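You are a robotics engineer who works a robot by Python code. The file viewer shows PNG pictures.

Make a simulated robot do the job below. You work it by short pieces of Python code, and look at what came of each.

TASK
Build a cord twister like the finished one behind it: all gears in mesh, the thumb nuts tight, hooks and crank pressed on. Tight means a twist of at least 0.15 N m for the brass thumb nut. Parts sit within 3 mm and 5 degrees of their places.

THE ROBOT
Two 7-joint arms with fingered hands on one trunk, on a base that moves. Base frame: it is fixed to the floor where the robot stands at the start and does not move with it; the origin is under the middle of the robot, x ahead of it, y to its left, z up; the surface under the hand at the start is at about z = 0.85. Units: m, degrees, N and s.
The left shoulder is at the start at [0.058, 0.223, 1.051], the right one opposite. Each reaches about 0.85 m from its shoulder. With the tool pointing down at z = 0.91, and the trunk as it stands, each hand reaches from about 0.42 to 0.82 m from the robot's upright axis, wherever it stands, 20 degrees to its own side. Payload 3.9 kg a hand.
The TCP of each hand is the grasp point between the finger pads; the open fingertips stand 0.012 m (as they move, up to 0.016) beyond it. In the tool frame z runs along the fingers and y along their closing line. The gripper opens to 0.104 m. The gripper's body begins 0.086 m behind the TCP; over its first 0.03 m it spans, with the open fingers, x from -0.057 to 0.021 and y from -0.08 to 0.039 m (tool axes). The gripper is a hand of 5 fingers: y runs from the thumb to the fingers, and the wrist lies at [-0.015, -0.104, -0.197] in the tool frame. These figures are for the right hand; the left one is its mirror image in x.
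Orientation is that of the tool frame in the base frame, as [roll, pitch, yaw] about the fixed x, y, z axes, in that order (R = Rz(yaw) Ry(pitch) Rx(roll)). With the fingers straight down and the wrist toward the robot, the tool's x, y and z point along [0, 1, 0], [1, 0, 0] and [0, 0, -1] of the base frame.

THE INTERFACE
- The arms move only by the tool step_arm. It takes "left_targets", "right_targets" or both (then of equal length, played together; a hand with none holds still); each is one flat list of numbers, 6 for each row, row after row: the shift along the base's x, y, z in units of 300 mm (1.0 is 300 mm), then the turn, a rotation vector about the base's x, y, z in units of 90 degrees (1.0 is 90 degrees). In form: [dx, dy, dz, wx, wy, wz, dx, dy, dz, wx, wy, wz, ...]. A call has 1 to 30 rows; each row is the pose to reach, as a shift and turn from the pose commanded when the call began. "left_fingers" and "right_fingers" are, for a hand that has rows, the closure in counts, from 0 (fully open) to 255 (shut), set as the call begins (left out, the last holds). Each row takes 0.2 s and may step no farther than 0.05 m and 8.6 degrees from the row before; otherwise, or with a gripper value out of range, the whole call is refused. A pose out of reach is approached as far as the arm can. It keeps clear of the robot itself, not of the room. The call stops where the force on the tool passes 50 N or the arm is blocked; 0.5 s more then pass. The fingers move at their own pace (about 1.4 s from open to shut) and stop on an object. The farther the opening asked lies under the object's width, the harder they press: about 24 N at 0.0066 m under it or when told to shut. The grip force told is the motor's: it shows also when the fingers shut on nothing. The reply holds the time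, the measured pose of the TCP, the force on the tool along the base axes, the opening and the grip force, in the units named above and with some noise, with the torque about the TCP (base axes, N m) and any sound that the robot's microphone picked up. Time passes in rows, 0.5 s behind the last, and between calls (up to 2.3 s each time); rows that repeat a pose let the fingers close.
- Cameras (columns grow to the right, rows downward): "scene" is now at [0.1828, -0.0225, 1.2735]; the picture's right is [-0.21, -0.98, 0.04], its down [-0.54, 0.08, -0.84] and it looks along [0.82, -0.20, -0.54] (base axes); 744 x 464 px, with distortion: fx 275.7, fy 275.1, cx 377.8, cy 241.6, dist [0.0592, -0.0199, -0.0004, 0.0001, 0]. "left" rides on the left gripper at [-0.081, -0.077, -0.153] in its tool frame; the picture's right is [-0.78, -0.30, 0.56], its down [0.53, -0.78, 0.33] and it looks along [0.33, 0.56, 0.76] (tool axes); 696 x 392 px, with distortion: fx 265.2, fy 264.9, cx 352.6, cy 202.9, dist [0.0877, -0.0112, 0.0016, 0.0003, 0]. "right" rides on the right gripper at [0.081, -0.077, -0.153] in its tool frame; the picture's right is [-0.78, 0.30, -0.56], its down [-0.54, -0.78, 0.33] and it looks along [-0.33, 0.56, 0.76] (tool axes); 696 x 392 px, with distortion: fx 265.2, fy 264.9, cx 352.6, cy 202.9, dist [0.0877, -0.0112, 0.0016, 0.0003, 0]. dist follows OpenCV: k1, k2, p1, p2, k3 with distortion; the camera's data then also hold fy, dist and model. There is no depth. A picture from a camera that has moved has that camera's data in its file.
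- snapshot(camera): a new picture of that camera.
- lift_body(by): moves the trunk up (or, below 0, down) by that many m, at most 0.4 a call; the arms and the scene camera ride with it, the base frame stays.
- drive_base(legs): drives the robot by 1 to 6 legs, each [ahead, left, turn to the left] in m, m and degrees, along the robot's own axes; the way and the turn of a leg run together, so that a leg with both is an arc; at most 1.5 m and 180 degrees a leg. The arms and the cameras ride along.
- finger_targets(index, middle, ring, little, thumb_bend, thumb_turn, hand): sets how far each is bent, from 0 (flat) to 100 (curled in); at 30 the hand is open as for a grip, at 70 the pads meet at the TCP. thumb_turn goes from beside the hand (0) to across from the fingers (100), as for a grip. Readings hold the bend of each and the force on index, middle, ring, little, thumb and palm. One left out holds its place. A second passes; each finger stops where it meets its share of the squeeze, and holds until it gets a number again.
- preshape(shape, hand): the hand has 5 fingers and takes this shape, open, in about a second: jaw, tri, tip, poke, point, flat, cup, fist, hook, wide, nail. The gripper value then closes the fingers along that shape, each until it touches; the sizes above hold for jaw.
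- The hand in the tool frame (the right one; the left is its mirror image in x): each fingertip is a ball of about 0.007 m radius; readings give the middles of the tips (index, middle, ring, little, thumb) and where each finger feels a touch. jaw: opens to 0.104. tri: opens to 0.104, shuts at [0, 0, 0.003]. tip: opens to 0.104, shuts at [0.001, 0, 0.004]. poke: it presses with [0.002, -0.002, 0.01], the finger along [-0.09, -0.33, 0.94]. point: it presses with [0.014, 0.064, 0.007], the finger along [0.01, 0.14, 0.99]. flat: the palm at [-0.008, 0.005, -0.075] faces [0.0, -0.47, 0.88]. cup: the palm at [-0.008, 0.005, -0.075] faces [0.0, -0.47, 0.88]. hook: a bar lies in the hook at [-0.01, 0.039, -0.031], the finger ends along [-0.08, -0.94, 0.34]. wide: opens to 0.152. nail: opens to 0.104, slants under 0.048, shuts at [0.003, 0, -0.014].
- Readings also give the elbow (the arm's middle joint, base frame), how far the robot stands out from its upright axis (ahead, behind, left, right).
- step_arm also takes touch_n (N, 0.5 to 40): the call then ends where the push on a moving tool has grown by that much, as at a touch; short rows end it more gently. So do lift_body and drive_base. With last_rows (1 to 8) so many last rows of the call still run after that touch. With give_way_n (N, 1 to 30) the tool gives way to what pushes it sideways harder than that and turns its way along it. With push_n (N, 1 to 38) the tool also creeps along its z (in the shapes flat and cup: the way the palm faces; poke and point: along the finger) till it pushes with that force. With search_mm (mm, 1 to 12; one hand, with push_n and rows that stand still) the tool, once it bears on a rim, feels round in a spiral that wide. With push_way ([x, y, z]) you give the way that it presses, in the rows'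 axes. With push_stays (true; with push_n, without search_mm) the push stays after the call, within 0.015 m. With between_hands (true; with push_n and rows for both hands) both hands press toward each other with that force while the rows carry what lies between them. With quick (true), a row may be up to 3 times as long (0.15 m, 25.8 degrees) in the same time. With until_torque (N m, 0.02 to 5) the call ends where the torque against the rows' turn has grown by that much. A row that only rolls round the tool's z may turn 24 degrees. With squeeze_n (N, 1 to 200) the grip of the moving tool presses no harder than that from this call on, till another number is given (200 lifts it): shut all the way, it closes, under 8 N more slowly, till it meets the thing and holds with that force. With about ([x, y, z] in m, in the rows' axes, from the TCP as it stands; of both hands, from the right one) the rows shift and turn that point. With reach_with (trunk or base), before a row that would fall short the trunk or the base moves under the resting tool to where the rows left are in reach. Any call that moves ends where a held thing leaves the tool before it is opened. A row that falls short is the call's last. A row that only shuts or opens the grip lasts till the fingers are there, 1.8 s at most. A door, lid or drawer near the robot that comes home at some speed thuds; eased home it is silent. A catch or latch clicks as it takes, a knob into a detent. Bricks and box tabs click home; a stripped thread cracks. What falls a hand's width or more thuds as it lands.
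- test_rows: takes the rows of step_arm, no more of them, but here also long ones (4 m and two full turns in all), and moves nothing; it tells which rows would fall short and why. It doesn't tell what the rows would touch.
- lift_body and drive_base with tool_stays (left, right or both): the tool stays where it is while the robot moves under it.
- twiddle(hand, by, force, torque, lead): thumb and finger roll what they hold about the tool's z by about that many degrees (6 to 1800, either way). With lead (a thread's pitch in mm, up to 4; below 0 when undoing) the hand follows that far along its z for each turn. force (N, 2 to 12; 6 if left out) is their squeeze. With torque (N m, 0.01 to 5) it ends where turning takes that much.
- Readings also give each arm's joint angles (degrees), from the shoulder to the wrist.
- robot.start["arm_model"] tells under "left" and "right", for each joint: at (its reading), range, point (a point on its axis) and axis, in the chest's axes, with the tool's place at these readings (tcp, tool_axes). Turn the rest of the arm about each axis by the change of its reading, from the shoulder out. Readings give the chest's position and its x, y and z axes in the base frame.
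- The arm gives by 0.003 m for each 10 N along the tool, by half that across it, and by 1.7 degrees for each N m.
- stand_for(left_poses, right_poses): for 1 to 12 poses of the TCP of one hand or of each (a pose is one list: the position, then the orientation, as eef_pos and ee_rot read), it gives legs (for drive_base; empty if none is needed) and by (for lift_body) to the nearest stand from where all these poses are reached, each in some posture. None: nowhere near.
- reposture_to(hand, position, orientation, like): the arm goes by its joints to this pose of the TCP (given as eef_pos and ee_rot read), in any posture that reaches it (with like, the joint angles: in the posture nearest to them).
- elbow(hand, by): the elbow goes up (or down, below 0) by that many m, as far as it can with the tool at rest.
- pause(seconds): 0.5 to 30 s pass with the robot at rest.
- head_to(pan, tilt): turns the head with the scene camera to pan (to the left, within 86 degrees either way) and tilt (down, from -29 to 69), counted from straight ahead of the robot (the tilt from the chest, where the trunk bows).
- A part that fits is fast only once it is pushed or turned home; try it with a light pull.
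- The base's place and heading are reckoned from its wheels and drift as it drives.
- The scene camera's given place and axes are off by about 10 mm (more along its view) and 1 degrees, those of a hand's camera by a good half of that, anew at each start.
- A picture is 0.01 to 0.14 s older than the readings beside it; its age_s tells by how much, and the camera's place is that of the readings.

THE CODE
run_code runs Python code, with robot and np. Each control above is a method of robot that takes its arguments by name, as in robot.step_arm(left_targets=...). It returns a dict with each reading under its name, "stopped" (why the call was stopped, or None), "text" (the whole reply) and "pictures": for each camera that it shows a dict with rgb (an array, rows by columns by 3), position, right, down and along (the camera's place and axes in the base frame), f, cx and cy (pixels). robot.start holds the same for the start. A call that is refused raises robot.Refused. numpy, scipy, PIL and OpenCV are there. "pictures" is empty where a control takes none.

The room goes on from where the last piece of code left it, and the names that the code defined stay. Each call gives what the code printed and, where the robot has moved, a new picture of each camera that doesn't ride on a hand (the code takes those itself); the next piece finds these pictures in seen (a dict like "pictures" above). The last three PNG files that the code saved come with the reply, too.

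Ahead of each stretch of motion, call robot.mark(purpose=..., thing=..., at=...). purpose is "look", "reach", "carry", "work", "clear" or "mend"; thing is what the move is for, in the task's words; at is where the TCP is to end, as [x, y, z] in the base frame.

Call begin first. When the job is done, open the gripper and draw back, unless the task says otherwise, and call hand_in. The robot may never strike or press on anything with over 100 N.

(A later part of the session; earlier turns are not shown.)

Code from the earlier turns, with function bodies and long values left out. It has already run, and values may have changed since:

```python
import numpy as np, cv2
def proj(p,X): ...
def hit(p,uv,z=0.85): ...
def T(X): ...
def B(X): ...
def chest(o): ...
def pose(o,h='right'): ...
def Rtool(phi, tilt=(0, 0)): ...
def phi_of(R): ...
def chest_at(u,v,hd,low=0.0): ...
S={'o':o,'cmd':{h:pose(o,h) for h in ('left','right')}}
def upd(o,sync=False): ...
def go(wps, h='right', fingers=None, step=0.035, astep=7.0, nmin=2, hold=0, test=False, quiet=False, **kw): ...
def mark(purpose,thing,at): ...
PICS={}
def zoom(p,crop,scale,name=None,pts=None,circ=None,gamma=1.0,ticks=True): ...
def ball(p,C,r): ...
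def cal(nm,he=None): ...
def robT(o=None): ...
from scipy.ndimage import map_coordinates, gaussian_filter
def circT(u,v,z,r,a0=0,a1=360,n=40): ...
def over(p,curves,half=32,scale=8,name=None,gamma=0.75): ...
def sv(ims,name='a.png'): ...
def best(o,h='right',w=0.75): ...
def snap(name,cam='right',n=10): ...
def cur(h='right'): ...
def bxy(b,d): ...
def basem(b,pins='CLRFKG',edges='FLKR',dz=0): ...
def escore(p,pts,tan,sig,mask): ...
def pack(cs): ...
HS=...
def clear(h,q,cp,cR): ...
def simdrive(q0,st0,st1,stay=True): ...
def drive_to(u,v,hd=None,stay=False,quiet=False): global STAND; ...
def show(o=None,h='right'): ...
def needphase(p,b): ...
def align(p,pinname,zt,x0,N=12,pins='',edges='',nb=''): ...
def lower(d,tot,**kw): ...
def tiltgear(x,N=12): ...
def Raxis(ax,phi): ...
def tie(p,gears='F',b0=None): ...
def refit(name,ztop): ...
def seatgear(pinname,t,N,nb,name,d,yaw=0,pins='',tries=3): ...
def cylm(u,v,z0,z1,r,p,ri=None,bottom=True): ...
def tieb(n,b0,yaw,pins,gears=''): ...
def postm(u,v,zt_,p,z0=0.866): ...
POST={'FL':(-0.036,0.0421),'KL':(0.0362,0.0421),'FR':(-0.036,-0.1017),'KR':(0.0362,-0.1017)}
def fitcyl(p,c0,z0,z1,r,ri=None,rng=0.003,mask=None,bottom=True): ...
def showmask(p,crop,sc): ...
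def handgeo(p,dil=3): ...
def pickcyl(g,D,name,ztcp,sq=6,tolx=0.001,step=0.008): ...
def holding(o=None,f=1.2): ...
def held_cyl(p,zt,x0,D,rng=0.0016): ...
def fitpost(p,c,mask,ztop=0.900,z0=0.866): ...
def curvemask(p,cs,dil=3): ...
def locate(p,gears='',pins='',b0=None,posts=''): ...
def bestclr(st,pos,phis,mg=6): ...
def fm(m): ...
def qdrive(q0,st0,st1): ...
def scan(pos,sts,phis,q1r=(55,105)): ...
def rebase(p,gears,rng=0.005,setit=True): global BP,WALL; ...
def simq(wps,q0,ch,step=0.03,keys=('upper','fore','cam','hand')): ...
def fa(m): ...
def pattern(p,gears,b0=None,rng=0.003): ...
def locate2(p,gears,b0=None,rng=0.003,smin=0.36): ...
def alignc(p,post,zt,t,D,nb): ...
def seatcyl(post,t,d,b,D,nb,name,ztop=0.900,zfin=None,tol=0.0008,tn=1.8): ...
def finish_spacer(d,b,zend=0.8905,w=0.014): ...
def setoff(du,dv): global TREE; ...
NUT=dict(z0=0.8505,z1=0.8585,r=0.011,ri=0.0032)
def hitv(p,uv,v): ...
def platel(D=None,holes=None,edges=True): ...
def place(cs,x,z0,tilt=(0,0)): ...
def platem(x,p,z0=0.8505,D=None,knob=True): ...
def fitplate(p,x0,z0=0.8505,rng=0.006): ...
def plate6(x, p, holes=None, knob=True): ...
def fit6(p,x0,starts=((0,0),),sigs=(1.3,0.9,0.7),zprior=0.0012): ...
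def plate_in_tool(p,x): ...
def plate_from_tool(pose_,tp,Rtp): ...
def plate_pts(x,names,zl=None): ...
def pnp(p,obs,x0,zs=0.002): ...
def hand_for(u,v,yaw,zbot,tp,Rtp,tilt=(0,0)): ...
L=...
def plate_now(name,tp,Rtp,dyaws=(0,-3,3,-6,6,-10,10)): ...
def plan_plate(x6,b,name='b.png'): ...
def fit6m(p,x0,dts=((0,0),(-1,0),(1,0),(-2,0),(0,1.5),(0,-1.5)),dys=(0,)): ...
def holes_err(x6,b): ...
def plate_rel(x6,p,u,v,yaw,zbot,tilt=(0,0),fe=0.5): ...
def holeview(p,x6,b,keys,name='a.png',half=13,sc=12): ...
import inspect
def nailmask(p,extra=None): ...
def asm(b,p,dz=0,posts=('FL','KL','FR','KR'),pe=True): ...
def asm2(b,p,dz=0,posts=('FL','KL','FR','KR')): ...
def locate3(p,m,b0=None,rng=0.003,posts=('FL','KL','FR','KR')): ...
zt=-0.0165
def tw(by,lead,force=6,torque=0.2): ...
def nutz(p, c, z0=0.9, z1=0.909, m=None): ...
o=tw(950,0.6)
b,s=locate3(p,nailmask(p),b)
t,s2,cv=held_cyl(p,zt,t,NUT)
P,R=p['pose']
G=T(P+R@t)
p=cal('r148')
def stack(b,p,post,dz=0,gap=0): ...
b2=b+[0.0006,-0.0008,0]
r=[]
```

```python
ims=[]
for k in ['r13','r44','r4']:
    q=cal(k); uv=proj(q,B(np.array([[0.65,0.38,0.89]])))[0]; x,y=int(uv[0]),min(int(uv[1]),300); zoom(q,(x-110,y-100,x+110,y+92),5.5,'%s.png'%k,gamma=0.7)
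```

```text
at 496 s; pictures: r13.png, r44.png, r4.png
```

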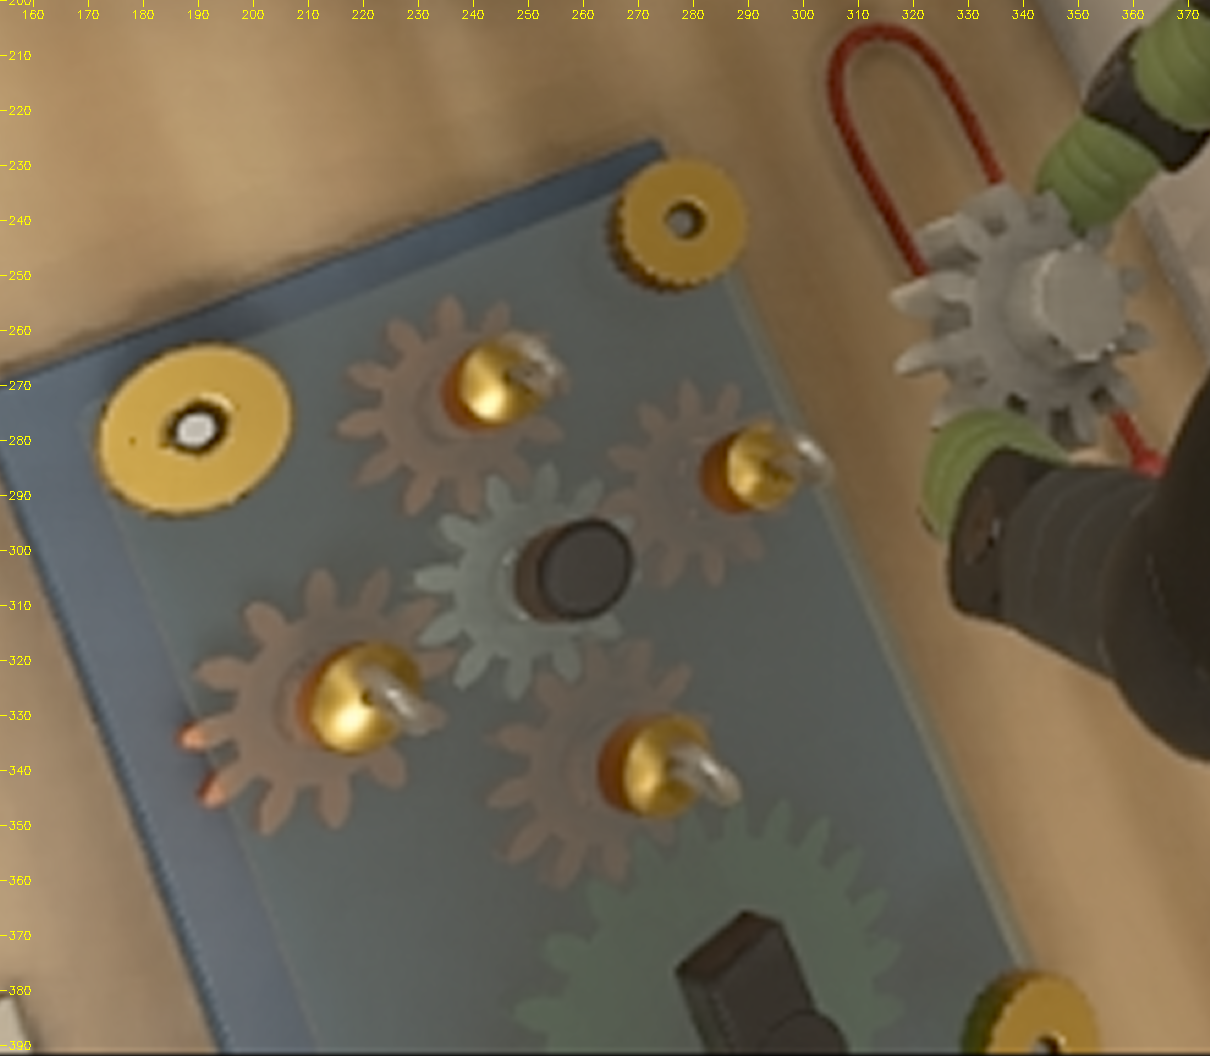

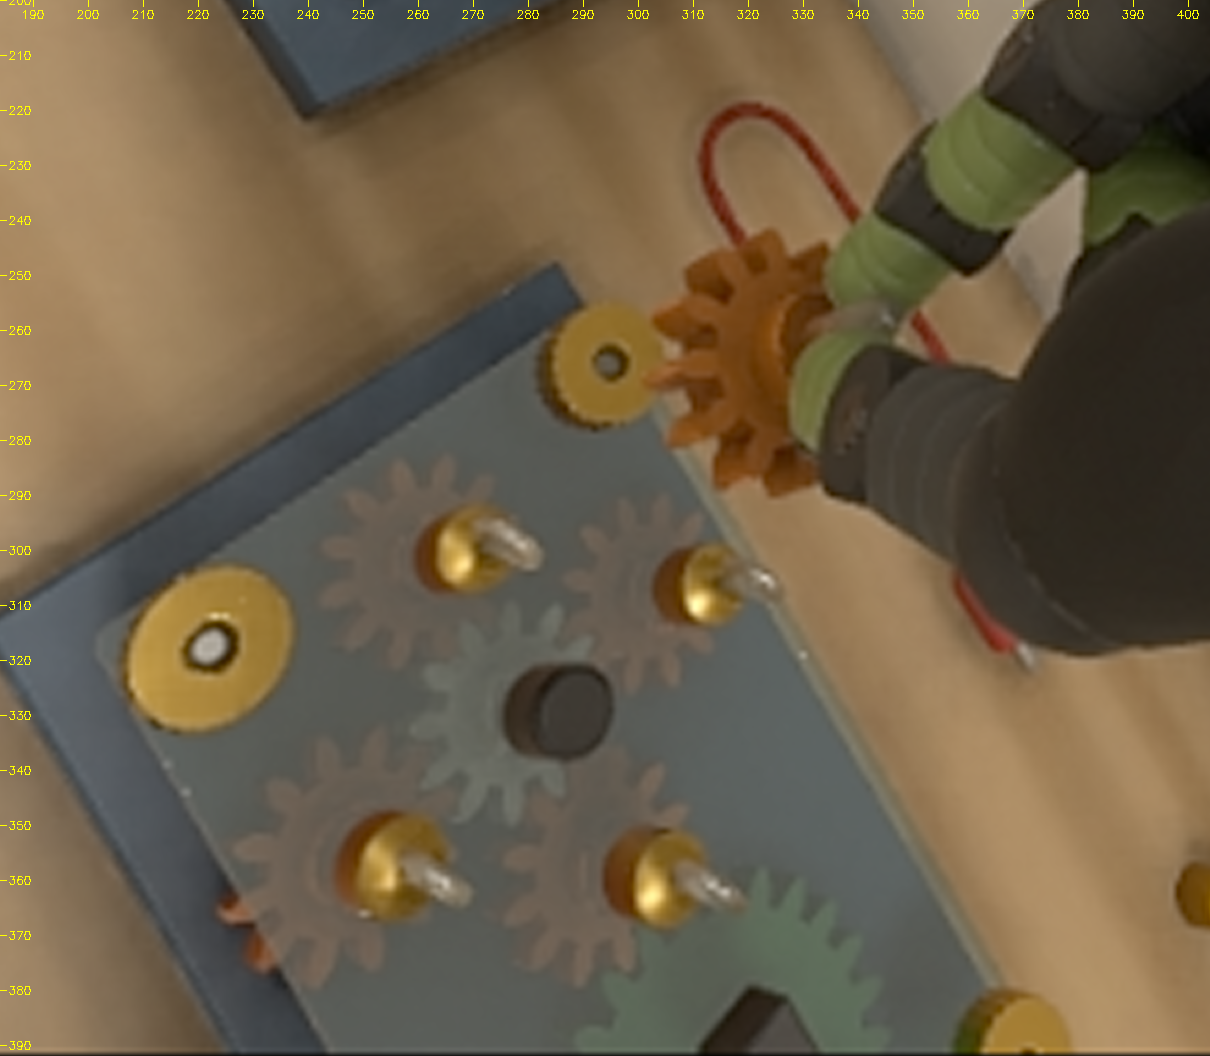

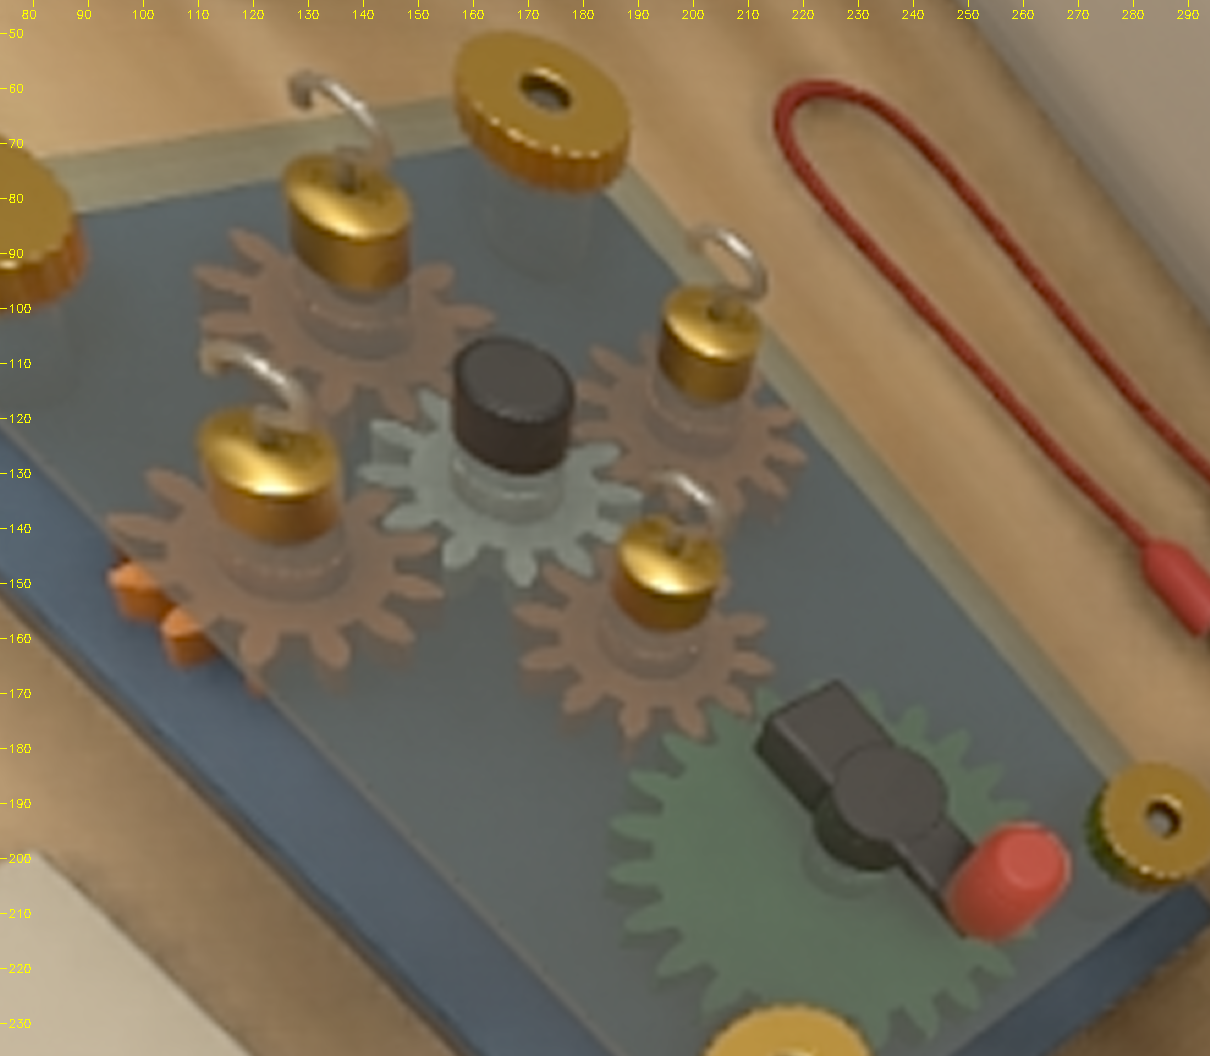

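```python
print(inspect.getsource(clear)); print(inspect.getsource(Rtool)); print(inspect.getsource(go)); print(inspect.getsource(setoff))
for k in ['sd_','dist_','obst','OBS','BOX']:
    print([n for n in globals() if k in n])
print(S['o']['right_bend'])
for k in PICS:
    o=PICS[k].get('o',{})
    if PICS[k].get('cam')=='right' and 'right_shape' in o:
        P,R=PICS[k].get('pose',pose(o)); P=T(P)
        if P[0]>0.755 and P[2]<0.91: print(k,P.round(3),round(phi_of(R)),T(R[:,2])[:2].round(2),o['right_shape'],o['right_opening'],T(o['right_wrist_force']).round(1),o['right_finger forces'])
```

```text
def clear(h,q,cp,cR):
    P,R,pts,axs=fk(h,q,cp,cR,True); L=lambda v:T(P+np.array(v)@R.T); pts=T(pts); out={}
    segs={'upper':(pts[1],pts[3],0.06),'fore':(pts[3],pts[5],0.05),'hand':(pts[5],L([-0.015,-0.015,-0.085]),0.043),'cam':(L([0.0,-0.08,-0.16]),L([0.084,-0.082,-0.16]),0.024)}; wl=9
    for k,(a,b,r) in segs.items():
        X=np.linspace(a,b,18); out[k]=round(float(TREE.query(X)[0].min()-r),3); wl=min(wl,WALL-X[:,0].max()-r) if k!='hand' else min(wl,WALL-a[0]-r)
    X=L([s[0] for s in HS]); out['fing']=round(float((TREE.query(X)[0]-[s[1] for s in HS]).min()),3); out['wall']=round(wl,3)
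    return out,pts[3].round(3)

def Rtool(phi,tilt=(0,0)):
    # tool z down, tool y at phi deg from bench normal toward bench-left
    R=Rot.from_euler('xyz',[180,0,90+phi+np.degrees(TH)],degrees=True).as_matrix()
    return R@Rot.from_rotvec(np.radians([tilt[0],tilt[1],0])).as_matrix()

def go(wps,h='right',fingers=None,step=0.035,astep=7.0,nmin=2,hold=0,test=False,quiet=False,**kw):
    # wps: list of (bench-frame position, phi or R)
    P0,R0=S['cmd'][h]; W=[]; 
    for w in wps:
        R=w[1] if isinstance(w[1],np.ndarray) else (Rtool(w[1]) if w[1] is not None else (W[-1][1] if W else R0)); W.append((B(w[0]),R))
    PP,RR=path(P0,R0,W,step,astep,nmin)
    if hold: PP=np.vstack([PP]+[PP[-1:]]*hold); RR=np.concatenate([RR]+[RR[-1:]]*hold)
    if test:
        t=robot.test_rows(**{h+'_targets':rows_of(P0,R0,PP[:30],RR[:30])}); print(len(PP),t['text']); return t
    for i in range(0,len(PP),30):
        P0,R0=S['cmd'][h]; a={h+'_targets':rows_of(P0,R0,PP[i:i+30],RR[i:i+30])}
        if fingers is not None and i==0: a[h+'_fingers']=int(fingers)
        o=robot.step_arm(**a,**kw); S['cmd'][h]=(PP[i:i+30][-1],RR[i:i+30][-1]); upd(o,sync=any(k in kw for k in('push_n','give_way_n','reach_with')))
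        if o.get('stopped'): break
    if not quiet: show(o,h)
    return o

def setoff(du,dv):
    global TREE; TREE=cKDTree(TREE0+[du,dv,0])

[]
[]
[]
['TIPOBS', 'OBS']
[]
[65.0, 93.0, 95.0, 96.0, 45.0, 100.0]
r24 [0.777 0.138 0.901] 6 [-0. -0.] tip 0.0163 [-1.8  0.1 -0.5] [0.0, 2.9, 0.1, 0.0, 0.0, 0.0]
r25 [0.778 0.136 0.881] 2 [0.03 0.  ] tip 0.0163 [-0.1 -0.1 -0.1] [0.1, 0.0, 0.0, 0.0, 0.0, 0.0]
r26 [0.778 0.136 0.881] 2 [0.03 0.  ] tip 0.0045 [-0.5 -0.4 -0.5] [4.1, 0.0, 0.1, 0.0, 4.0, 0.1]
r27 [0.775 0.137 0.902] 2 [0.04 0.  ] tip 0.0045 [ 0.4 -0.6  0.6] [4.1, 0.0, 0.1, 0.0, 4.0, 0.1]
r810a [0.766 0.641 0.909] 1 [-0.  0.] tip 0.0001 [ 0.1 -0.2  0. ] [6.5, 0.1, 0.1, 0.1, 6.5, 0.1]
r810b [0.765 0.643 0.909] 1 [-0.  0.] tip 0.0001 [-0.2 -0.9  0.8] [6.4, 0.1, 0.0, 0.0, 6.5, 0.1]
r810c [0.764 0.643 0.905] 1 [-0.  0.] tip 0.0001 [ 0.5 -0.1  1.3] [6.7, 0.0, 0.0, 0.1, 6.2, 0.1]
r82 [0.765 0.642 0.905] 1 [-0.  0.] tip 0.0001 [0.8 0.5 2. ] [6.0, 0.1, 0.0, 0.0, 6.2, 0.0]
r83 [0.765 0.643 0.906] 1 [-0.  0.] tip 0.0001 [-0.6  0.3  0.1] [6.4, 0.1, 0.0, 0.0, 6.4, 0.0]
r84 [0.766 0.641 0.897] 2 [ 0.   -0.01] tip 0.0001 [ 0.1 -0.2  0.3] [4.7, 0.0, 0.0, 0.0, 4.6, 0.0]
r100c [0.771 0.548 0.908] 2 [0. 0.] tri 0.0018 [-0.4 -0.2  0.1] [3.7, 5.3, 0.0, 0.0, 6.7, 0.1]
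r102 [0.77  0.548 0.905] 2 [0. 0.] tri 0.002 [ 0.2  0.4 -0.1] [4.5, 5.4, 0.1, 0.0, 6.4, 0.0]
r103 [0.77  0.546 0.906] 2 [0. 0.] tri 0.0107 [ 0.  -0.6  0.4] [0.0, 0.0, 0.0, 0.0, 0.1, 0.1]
at 496 s; pictures: none, as the robot has not moved
```

```python
print(HS)
L=[(k,PICS[k]['o'].get('right_shape'),PICS[k]['o']['right_opening']) for k in PICS if PICS[k].get('cam')=='right' and 'o' in PICS[k]]
print([x for x in L if x[2]>0.02])
def fgrid(k,x=0.003):
    q=cal(k); P,R=q['pose']; cs=[]
    for y in (0.02,0.03,0.04,0.05,0.06): cs.append(proj(q,P+np.array([[x,y,z] for z in np.linspace(-0.07,0.01,20)])@R.T))
    for z in (0,-0.02,-0.04,-0.06): cs.append(proj(q,P+np.array([[x,y,z] for y in np.linspace(0.02,0.06,20)])@R.T))
    ft=np.array(q['o']['right_fingertips']); cs.append(ball(q,P+R@ft[0],0.007))
    return zoom(q,(315,130,445,270),5,circ=cs,gamma=0.6)
sv([fgrid('r148'),fgrid('r24')],'a.png')
```

```text
[((0, 0.02, 0.003), 0.009), ((0, -0.02, 0.003), 0.009), ((0, 0.03, -0.03), 0.012), ((0, -0.033, -0.02), 0.012), ((0, -0.035, -0.05), 0.02), ((-0.01, 0.022, -0.05), 0.016), ((-0.04, 0.018, -0.055), 0.018), ((0.005, 0.022, -0.08), 0.02), ((-0.04, 0.015, -0.085), 0.02)]
Traceback (most recent call last):
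  File "code209", line 2, in <module>
    L=[(k,PICS[k]['o'].get('right_shape'),PICS[k]['o']['right_opening']) for k in PICS if PICS[k].get('cam')=='right' and 'o' in PICS[k]]
                                          ~~~~~~~~~~~~^^^^^^^^^^^^^^^^^
KeyError: 'right_opening'
at 496 s; pictures: none, as the robot has not moved
```

```python
L=[(k,PICS[k]['o'].get('right_shape'),PICS[k]['o'].get('right_opening',0)) for k in PICS if PICS[k].get('cam')=='right' and 'o' in PICS[k]]
print([x for x in L if x[2]>0.02])
def fgrid(k,x=0.003):
    q=cal(k); P,R=q['pose']; cs=[]
    for y in (0.02,0.03,0.04,0.05,0.06): cs.append(proj(q,P+np.array([[x,y,z] for z in np.linspace(-0.07,0.01,20)])@R.T))
    for z in (0,-0.02,-0.04,-0.06): cs.append(proj(q,P+np.array([[x,y,z] for y in np.linspace(0.02,0.06,20)])@R.T))
    ft=np.array(q['o']['right_fingertips']); cs.append(ball(q,P+R@ft[0],0.007))
    return zoom(q,(315,130,445,270),5,circ=cs,gamma=0.6)
sv([fgrid('r148'),fgrid('r24')],'a.png')
ks=[x[0] for x in L if 0.03<x[2]<0.04 and x[1]=='tip']; print(ks)
sv([fgrid(ks[0]),fgrid(ks[-1])],'b.png')
```

```text
[('r3', 'tip', 0.0351), ('r0', 'jaw', 0.1038), ('r4', 'tip', 0.0351), ('r5', 'tip', 0.0351), ('r6', 'tip', 0.0453), ('r7', 'tip', 0.0453), ('r8', 'tip', 0.0453), ('r9', 'tip', 0.026), ('r10', 'tip', 0.0414), ('r11', 'tip', 0.029), ('r12', 'tip', 0.0283), ('r13', 'tip', 0.0292), ('r14', 'tip', 0.0292), ('r15', 'tip', 0.0277), ('r16', 'tip', 0.0267), ('r17', 'tip', 0.0284), ('r18', 'tip', 0.0267), ('r19', 'tip', 0.0397), ('r20', 'tip', 0.0217), ('r21', 'tip', 0.0217), ('r23', 'tip', 0.0434), ('r55', 'tip', 0.0231), ('r63', 'tip', 0.0248), ('r64', 'tip', 0.0248), ('r65', 'tip', 0.0248), ('r67', 'tri', 0.0273), ('r68', 'tri', 0.0271), ('r76', 'tip', 0.0248), ('r77', 'tip', 0.0248), ('r86',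 'tri', 0.0969), ('r87', 'tri', 0.0246), ('r88', 'tri', 0.0246), ('r94', 'tri', 0.0219), ('r95', 'tri', 0.0219), ('r96', 'tri', 0.0219), ('r104', 'tri', 0.0213), ('r105', 'tri', 0.0216), ('r106', 'tri', 0.0216), ('r114', 'tri', 0.0235), ('r115', 'tri', 0.0235), ('r125', 'tri', 0.022), ('r126', 'tri', 0.022), ('r139', 'nail', 0.032), ('r140', 'nail', 0.032), ('r141', 'nail', 0.0323), ('r147', 'nail', 0.0221), ('r148', 'nail', 0.0373)]
['r3', 'r4', 'r5', 'r19']
at 496 s; pictures: a.png, b.png
```

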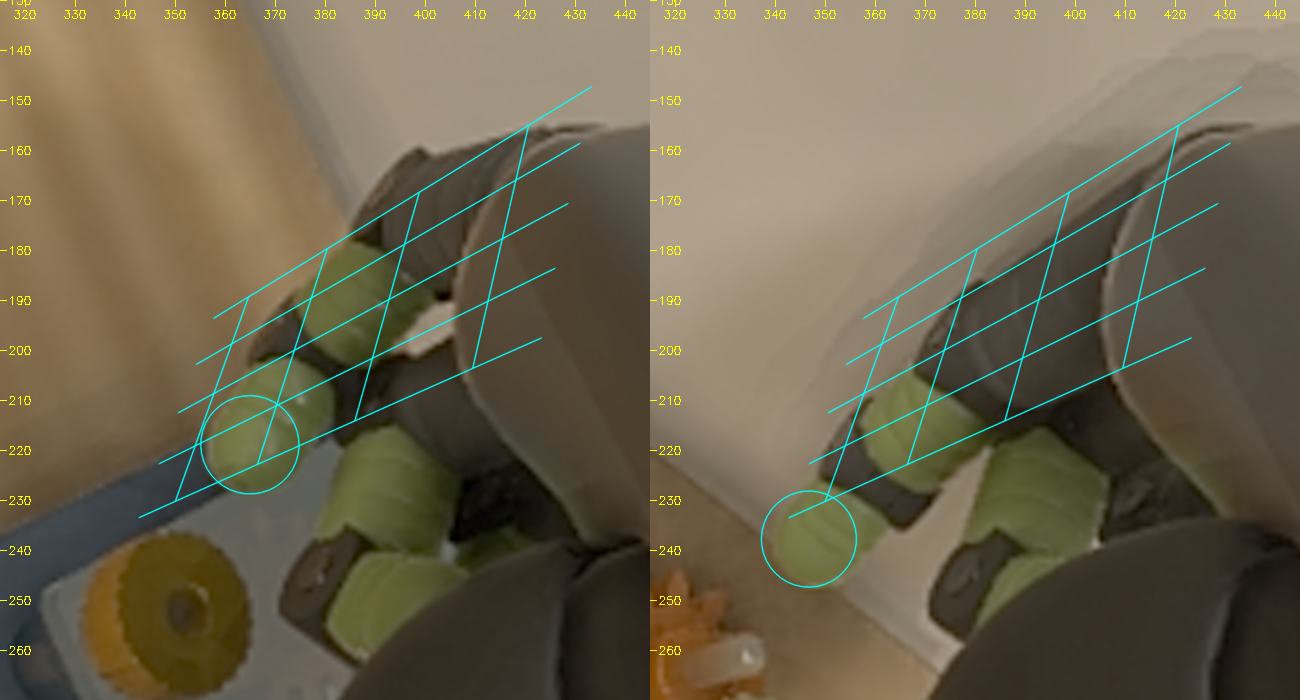

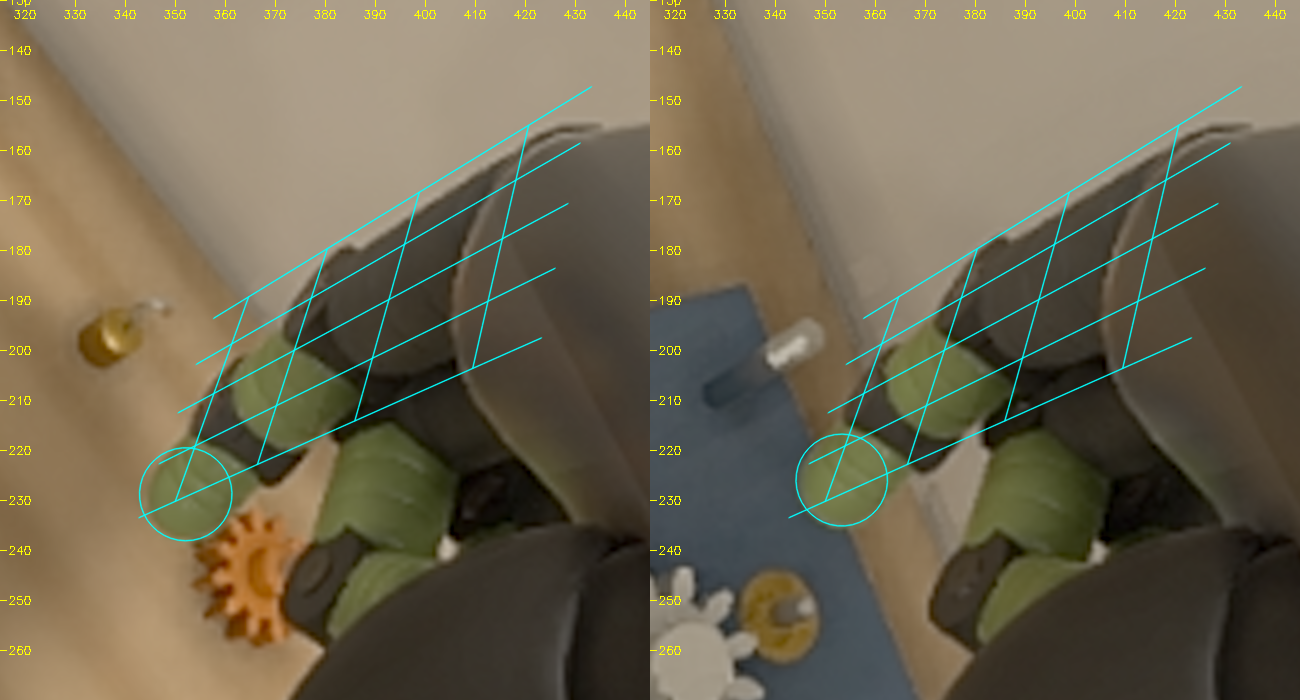

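```python
def edge_u(k,vs,u0=0.78,u1=0.83):
    q=cal(k); us=np.arange(u0,u1,0.0004); out=[]
    for v in vs:
        pr=[]
        for dv in np.linspace(-0.004,0.004,9):
            uv=proj(q,B(np.c_[us,np.full(len(us),v+dv),np.full(len(us),0.85)])); im=q['f32']
            pr.append(np.stack([map_coordinates(im[...,i],[uv[:,1],uv[:,0]],order=1) for i in range(3)],1))
        pr=np.mean(pr,0); sat=(pr[:,0]-pr[:,2])/(pr.sum(1)+1); g=np.gradient(np.convolve(sat,np.ones(5)/5,'same'))[5:-5]; out.append(round(us[5+g.argmin()],4))
    return out
for k,vs in [('r24',[0.16,0.19,0.22,0.26]),('r25',[0.16,0.19,0.22,0.26]),('r144',[0.73,0.76,0.8,0.85]),('r148',[0.76,0.8,0.85]),('r141',[1.0,1.05,1.1]),('r103',[0.57,0.6,0.63,0.73])]:
    print(k,T(PICS[k]['pose'][0]).round(3) if 'pose' in PICS[k] else T(pose(PICS[k]['o'])[0]).round(3),edge_u(k,vs))
print(bxy(b,POST['KL']),bxy(b,POST['KR']),bxy(b,POST['FR']))
ims=[]
for k in ['r139','r114','r87']:
    q=cal(k); print(k,T(q['pose'][0]).round(3),q['o'].get('robot x, y, heading')); zoom(q,(0,0,696,392),1.6,k+'.png',gamma=0.8)
```

```text
r24 [0.777 0.138 0.901] [0.8152, 0.8156, 0.8156, 0.8156]
r25 [0.778 0.136 0.881] [0.816, 0.8164, 0.8164, 0.8164]
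r144 [0.695 0.688 0.9  ] [0.8168, 0.8168, 0.8156, 0.8144]
r148 [0.698 0.691 0.888] [0.8164, 0.8148, 0.8148]
r141 [0.66  0.796 0.844] [0.8136, 0.7848, 0.782]
r103 [0.77  0.546 0.906] [0.8208, 0.8208, 0.8204, 0.8196]
[0.76664176 0.69501806] [0.77065689 0.55127412] [0.69848504 0.54925818]
r139 [0.656 0.796 0.884] [0.3453, 0.3743, 30.5]
r114 [0.694 0.906 0.891] [0.5362, 0.6008, 38.7]
r87 [0.615 1.009 0.892] [0.5614, 0.6139, 44.3]
at 496 s; pictures: r139.png, r114.png, r87.png
```

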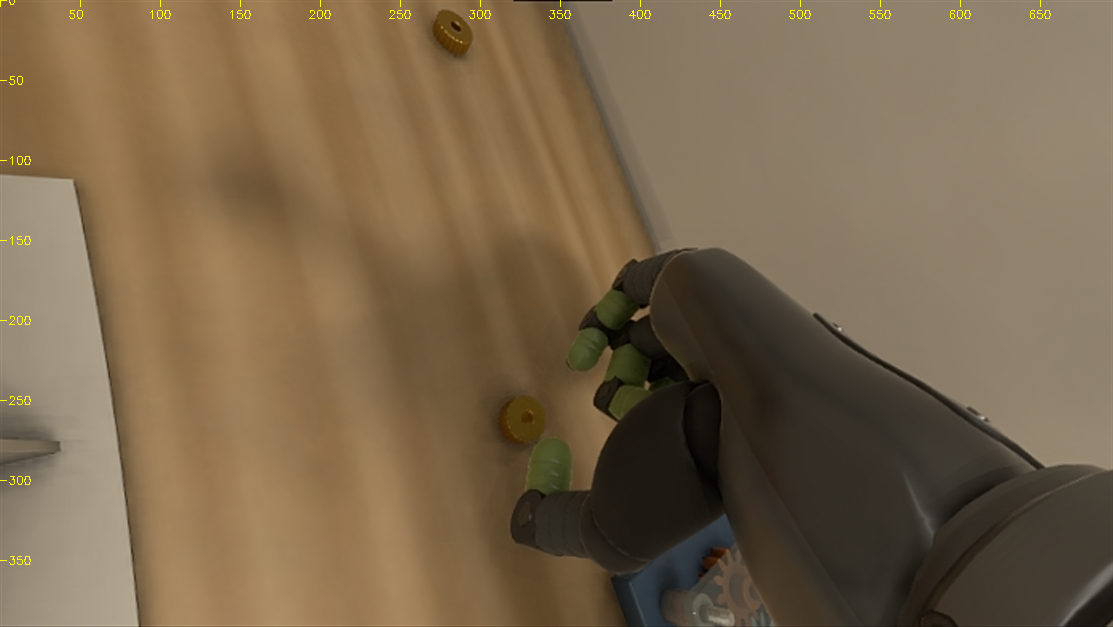

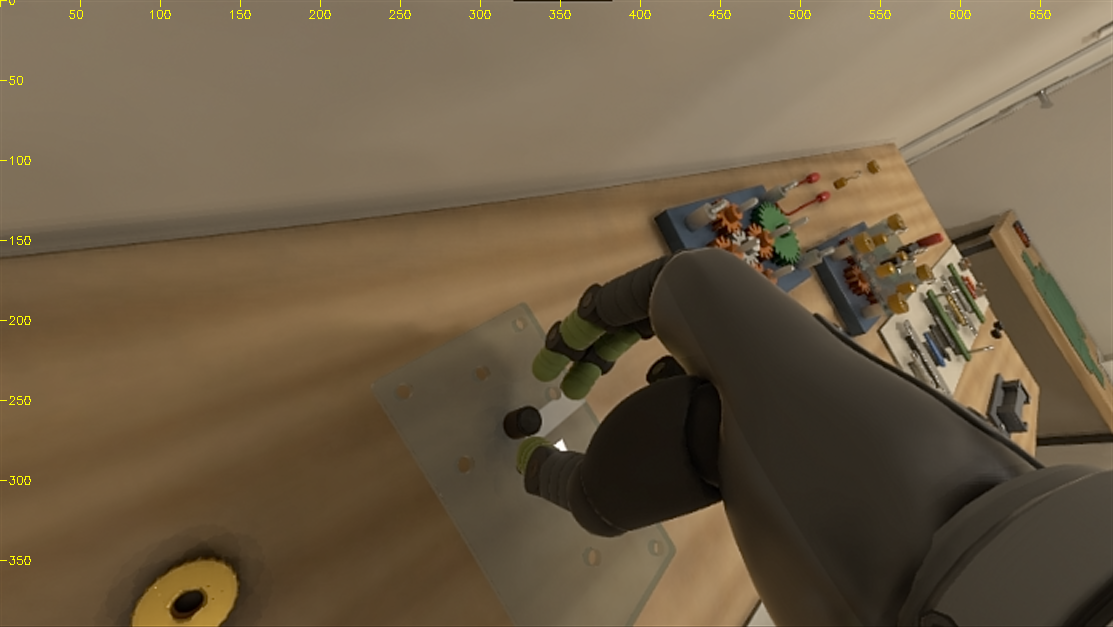

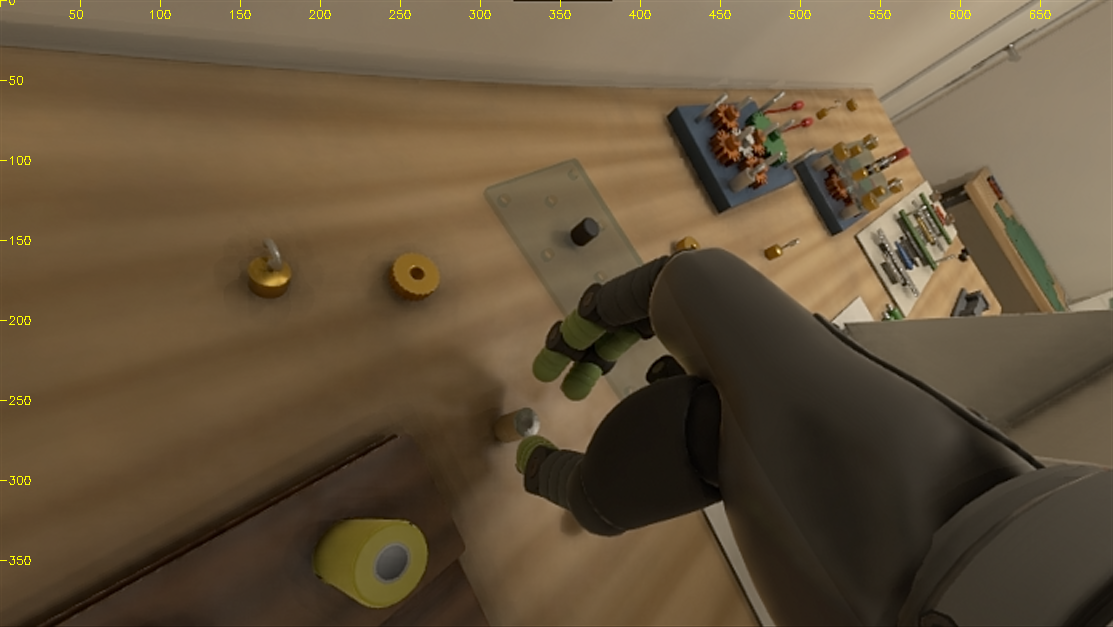

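```python
ims=[]
for k in ['r138','r139','r140','r141','r142']:
    if k not in PICS: continue
    q=cal(k); uv=proj(q,B(np.array([[0.70,1.022,0.856]])))[0]; print(k,T(q['pose'][0]).round(3),T(q['position']).round(3),uv.round(1))
    if 15<uv[0]<680 and 5<uv[1]<380:
        x,y=int(uv[0]),max(int(uv[1]),25); ims.append(zoom(q,(x-25,y-25,x+25,y+25),10,gamma=0.6))
sv(ims,'a.png')
q=cal('r139'); print(T(hit(q,np.array([[284.5,16.5]]),0.8585)),T(hit(q,np.array([[284.5,16.5]]),0.861)))
for z1 in (0.8585,0.860,0.8615):
    print(z1,[ (fitcyl(cal(k),g0,z1-0.008,z1,0.011,0.0032,rng=0.008,mask=np.ones((392,696),np.float32))) for k,g0 in [('r139',(0.66,0.797)),('r140',(0.66,0.797))]])
```

```text
r138 [0.715 0.669 0.96 ] [0.613 0.7   1.116] [ 43.8 -62.2]
r139 [0.656 0.796 0.884] [0.55  0.801 1.04 ] [286.   27.7]
r140 [0.661 0.795 0.851] [0.555 0.8   1.006] [294.3  -8.6]
r141 [0.66  0.796 0.844] [0.554 0.801 0.999] [298.2 -13.7]
r142 [0.66  0.796 0.843] [0.554 0.8   0.998] [298.9 -15.9]
[[0.70101408 1.03213617 0.8585    ]] [[0.69892692 1.0289396  0.861     ]]
0.8585 [(array([0.65861285, 0.79622795]), 0.4771127251075492), (array([0.65852241, 0.79542665]), 0.4441803097364551)]
0.86 [(array([0.65774213, 0.79628648]), 0.47233239449355674), (array([0.6574814, 0.7954298]), 0.44220386683347723)]
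0.8615 [(array([0.65692377, 0.79629801]), 0.4655494312264078), (array([0.65649305, 0.79543179]), 0.4364452181322979)]
at 496 s; pictures: a.png
```

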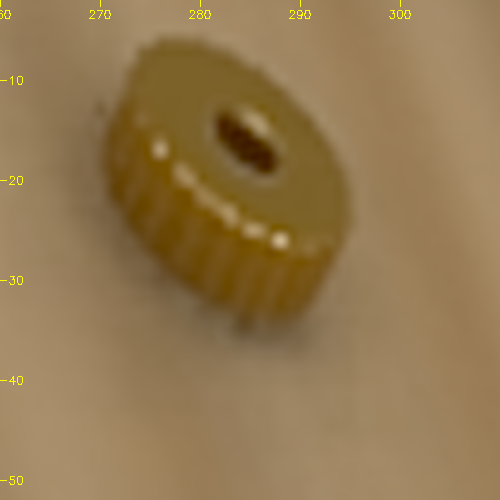

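```python
BP=np.array([0.7320,0.6518,1.6])
o=S['o']; q0=o['right_joint angles']; ch=chest(o); print(robT())
wps=[((0.6977,0.6912,0.905),39),((0.697,0.70,0.935),22),((0.697,0.72,0.955),5)]
q1,m=simq(wps,q0,ch); print(q1.round(),fa(m))
st0=robT(); st1=(0.027,0.815,70.1)
q2=simdrive(q1,st0,st1,stay=False)
q3,m=simq([((0.699,1.03,0.90),0),((0.699,1.03,0.861),0)],q2,chest_at(*st1)); print(q3.round(),fa(m))
# back with the nut, to FR
q4,m=simq([((0.699,1.03,0.90),0),((0.699,1.0,0.955),0)],q3,chest_at(*st1)); print(q4.round(),fa(m))
for v2 in (0.37,0.42,0.5):
    st2=(0.027,v2,70.1); q5=simdrive(q4,st1,st2,stay=False)
    for ph in (-10,10):
        q6,m=simq([((0.6985,0.549,0.935),ph),((0.6985,0.549,0.902),ph),((0.6985,0.549,0.902),ph+35)],q5,chest_at(*st2)); print(v2,ph,q6.round(),fa(m))
```

```text
(0.027470423367545377, 0.5085056104312005, 70.1)
[  34.   75.  -43.   98. -141.   81.  -92.] 0.061f e0.000 j5:23 q6:40 dq5 up71 fo61 ha69 ca75 fi178 wa137
  drive end [  34.   75.  -43.   98. -141.   81.  -92.] tcp [0.691 1.028 0.953] phi 5 elbow [0.557 0.704 1.186] worst (0.024, 'upper') err 0.000 margin j5 23 min|q6| 81
[  30.   66.  -46.   87. -148.   75.  -86.] -0.017u e0.000 j5:15 q6:74 dq3 up-17 fo11 ha46 ca52 fi29 wa168
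[  31.   79.  -42.   99. -138.   81.  -87.] -0.010u e0.000 j5:16 q6:76 dq3 up-10 fo16 ha53 ca68 fi32 wa168
  drive end [  31.   79.  -42.   99. -138.   81.  -87.] tcp [0.699 0.555 0.955] phi 0 elbow [0.558 0.243 1.202] worst (0.037, 'upper') err 0.000 margin j5 26 min|q6| 81
0.37 -10 [  22.   85.  -47.   98. -139.   52. -101.] 0.047h e0.000 j5:20 q6:52 dq4 up185 fo57 ha47 ca94 fi38 wa153
0.37 10 [  21.   89.  -49.   95. -128.   34. -124.] 0.046h e0.000 j5:22 q6:34 dq5 up207 fo67 ha46 ca89 fi48 wa128
  drive end [  31.   79.  -42.   99. -138.   81.  -87.] tcp [0.699 0.605 0.955] phi 0 elbow [0.558 0.293 1.202] worst (0.037, 'upper') err 0.000 margin j5 26 min|q6| 81
0.42 -10 [  16.   95.  -51.  103. -140.   43.  -92.] 0.047h e0.000 j5:23 q6:42 dq6 up171 fo57 ha47 ca94 fi38 wa153
0.42 10 [  13.   98.  -52.   99. -133.   23. -113.] 0.046h e0.000 j5:23 q6:23 dq11 up178 fo66 ha46 ca89 fi48 wa128
  drive end [  31.   79.  -42.   99. -138.   81.  -87.] tcp [0.699 0.685 0.955] phi 0 elbow [0.558 0.373 1.202] worst (0.037, 'upper') err 0.000 margin j5 26 min|q6| 81
0.5 -10 [  14.  107.  -64.  107. -153.   29.  -73.] 0.047h e0.000 j5:10 q6:29 dq8 up112 fo57 ha47 ca94 fi37 wa153
0.5 10 [  16.  108.  -69.  102. -163.   11.  -81.] 0.046h e0.000 j5:1 q6:10 dq10 up115 fo63 ha46 ca89 fi47 wa128
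at 496 s; pictures: none, as the robot has not moved
```

```python
import io,contextlib
def sdq(q,a,b_):
    f=io.StringIO()
    with contextlib.redirect_stdout(f): r=simdrive(q,a,b_,stay=False)
    s=f.getvalue(); return r,s[s.index('worst'):s.index('err')],s[s.index('tcp'):s.index('elbow')]
for hv in (0.70,0.64):
  wps=[((0.6977,0.6912,0.905),39),((0.70,(0.69+hv)/2,0.935),22),((0.705,hv,0.955),5)]
  q1,m=simq(wps,q0,ch); print(hv,q1.round(),fa(m))
  for st1 in [(0.027,0.87,70.1),(0.027,0.91,70.1),(0.027,0.95,70.1),(0.0,0.9,70.1),(0.05,0.9,70.1)]:
    q2,w,tc=sdq(q1,st0,st1)
    for ph in (-10,5):
        q3,m=simq([((0.699,1.03,0.92),ph),((0.699,1.03,0.861),ph)],q2,chest_at(*st1)); print(st1,w,tc,ph,q3.round(),fa(m))
```

```text
0.7 [  31.   79.  -43.   99. -139.   77.  -91.] 0.069f e0.000 j5:25 q6:40 dq5 up89 fo69 ha77 ca76 fi178 wa137
(0.027, 0.87, 70.1) worst (0.038, 'upper')  tcp [0.699 1.063 0.953] phi 5  -10 [  25.   73.  -47.   92. -145.   77.  -74.] 0.005u e0.000 j5:19 q6:77 dq4 up5 fo20 ha40 ca52 fi25 wa156
(0.027, 0.87, 70.1) worst (0.038, 'upper')  tcp [0.699 1.063 0.953] phi 5  5 [  22.   78.  -49.   95. -145.   65.  -82.] 0.024u e0.000 j5:18 q6:64 dq4 up24 fo27 ha48 ca52 fi31 wa167
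(0.027, 0.91, 70.1) worst (0.037, 'upper')  tcp [0.699 1.103 0.953] phi 5  -10 [  20.   81.  -49.   97. -142.   72.  -69.] 0.026f e0.000 j5:21 q6:72 dq6 up34 fo26 ha40 ca52 fi25 wa156
(0.027, 0.91, 70.1) worst (0.037, 'upper')  tcp [0.699 1.103 0.953] phi 5  5 [  18.   86.  -52.   99. -145.   59.  -76.] 0.031f e0.000 j5:19 q6:58 dq6 up52 fo31 ha48 ca52 fi31 wa167
(0.027, 0.95, 70.1) worst (0.037, 'upper')  tcp [0.699 1.143 0.953] phi 5  -10 [  17.   88.  -53.  101. -141.   66.  -63.] 0.029f e0.000 j5:22 q6:65 dq7 up53 fo29 ha40 ca52 fi25 wa156
(0.027, 0.95, 70.1) worst (0.037, 'upper')  tcp [0.699 1.143 0.953] phi 5  5 [  16.   92.  -57.  102. -146.   52.  -69.] 0.032f e0.000 j5:17 q6:52 dq8 up55 fo32 ha48 ca52 fi31 wa167
(0.0, 0.9, 70.1) worst (0.022, 'fing')  tcp [0.672 1.093 0.953] phi 5  -10 [  22.   78.  -48.   90. -142.   71.  -75.] 0.009f e0.000 j5:22 q6:70 dq4 up17 fo9 ha40 ca52 fi25 wa156
(0.0, 0.9, 70.1) worst (0.022, 'fing')  tcp [0.672 1.093 0.953] phi 5  5 [  20.   83.  -50.   92. -142.   58.  -83.] 0.016f e0.000 j5:21 q6:57 dq7 up38 fo16 ha48 ca52 fi30 wa167
(0.05, 0.9, 70.1) worst (0.041, 'upper')  tcp [0.722 1.093 0.953] phi 5  -10 [  21.   79.  -49.  100. -144.   76.  -67.] 0.032u e0.000 j5:20 q6:76 dq7 up32 fo37 ha40 ca52 fi25 wa151
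(0.05, 0.9, 70.1) worst (0.041, 'upper')  tcp [0.722 1.093 0.953] phi 5  5 [  18.   84.  -51.  103. -146.   63.  -74.] 0.040f e0.000 j5:17 q6:63 dq6 up51 fo40 ha48 ca52 fi31 wa151
0.64 [  24.   93.  -47.  106. -134.   66.  -83.] 0.072f e0.000 j5:27 q6:40 dq5 up119 fo72 ha79 ca77 fi148 wa137
(0.027, 0.87, 70.1) worst (0.052, 'fore')  tcp [0.699 1.003 0.953] phi 5  -10 [  25.   73.  -47.   92. -145.   77.  -74.] 0.005u e0.000 j5:19 q6:69 dq5 up5 fo20 ha40 ca52 fi25 wa156
(0.027, 0.87, 70.1) worst (0.052, 'fore')  tcp [0.699 1.003 0.953] phi 5  5 [  22.   78.  -49.   95. -145.   65.  -82.] 0.025u e0.000 j5:18 q6:64 dq4 up25 fo27 ha48 ca52 fi31 wa167
(0.027, 0.91, 70.1) worst (0.052, 'fore')  tcp [0.699 1.043 0.953] phi 5  -10 [  21.   81.  -50.   97. -142.   72.  -69.] 0.026f e0.000 j5:21 q6:67 dq3 up34 fo26 ha40 ca52 fi25 wa156
(0.027, 0.91, 70.1) worst (0.052, 'fore')  tcp [0.699 1.043 0.953] phi 5  5 [  19.   86.  -53.   99. -145.   59.  -76.] 0.031f e0.000 j5:19 q6:58 dq3 up54 fo31 ha48 ca52 fi31 wa167
(0.027, 0.95, 70.1) worst (0.043, 'fing')  tcp [0.699 1.083 0.953] phi 5  -10 [  19.   88.  -55.  101. -141.   66.  -63.] 0.029f e0.000 j5:22 q6:65 dq5 up64 fo29 ha40 ca52 fi25 wa156
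(0.027, 0.95, 70.1) worst (0.043, 'fing')  tcp [0.699 1.083 0.953] phi 5  5 [  17.   92.  -59.  102. -146.   52.  -70.] 0.032f e0.000 j5:17 q6:52 dq5 up82 fo32 ha48 ca52 fi31 wa167
(0.0, 0.9, 70.1) worst (0.032, 'fore')  tcp [0.672 1.033 0.953] phi 5  -10 [  23.   78.  -48.   90. -142.   71.  -75.] 0.009f e0.000 j5:22 q6:67 dq3 up17 fo9 ha40 ca52 fi25 wa156
(0.0, 0.9, 70.1) worst (0.032, 'fore')  tcp [0.672 1.033 0.953] phi 5  5 [  21.   83.  -51.   92. -142.   57.  -83.] 0.017f e0.000 j5:21 q6:57 dq4 up39 fo17 ha48 ca52 fi31 wa167
(0.05, 0.9, 70.1) worst (0.067, 'fore')  tcp [0.722 1.033 0.953] phi 5  -10 [  21.   79.  -50.  100. -144.   76.  -66.] 0.033u e0.000 j5:20 q6:68 dq4 up33 fo37 ha40 ca52 fi25 wa150
(0.05, 0.9, 70.1) worst (0.067, 'fore')  tcp [0.722 1.033 0.953] phi 5  5 [  19.   84.  -53.  103. -146.   63.  -74.] 0.040f e0.000 j5:17 q6:63 dq3 up52 fo40 ha48 ca52 fi31 wa156
at 496 s; pictures: none, as the robot has not moved
```

```python
mark('clear','thumb nut',[0.702,0.655,0.955])
o=go([((0.6977,0.6912,0.903),39),((0.699,0.682,0.93),25),((0.702,0.652,0.955),5)],step=0.022)
p=snap('r149'); zoom(p,(200,150,520,392),3.5,'a.png',gamma=0.7)
mark('reach','thumb nut',[0.699,1.03,0.861])
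o=upd(robot.preshape(shape='tip',hand='right'))
o=drive_to(0.03,0.89,70)
p=snap('r150'); zoom(p,(0,0,696,392),1.6,'b.png',gamma=0.8)
g,s=fitcyl(p,(0.70,1.03),0.8515,0.8595,0.011,0.0032,rng=0.012,mask=np.ones((392,696),np.float32)); print(g,s)
over(p,cylm(*g,0.8515,0.8595,0.011,p,0.0032),40,8,'c.png');
```

```text
pos [0.7027 0.652  0.9547] read [ 0.2 -0.1  0.2] cmd [-0.7 -0.   0.3] phi 5.0 z [0.002 0.001] F [-0.4 -0.2  0.4] M [ 0.03 -0.02  0.04] open 0.0373 ff [0.0, 0.0, 0.1, 0.0, 0.0, 0.0]
  q [25, 90, -46, 105, -135, 69, -84] clr 0.07 fore elb [0.56  0.346 1.257] t 498.4
robot [ 0.033  0.878 69.1  ] took 3.0
pos [0.7037 1.0128 0.9551] read [0.4 1.2 0.6] cmd [0.1 0.4 0.2] phi 4.4 z [0.002 0.001] F [-0.5  0.1  1. ] M [-0.04 -0.02  0.01] open 0.0977 ff [0.0, 0.0, 0.0, 0.0, 0.0, 0.0]
  q [25, 90, -46, 105, -135, 69, -84] clr 0.059 fore elb [0.558 0.708 1.257] t 502.3
[0.69748684 1.02095503] 0.5946633199884107
at 503 s; pictures: scene, a.png, b.png, c.png
```

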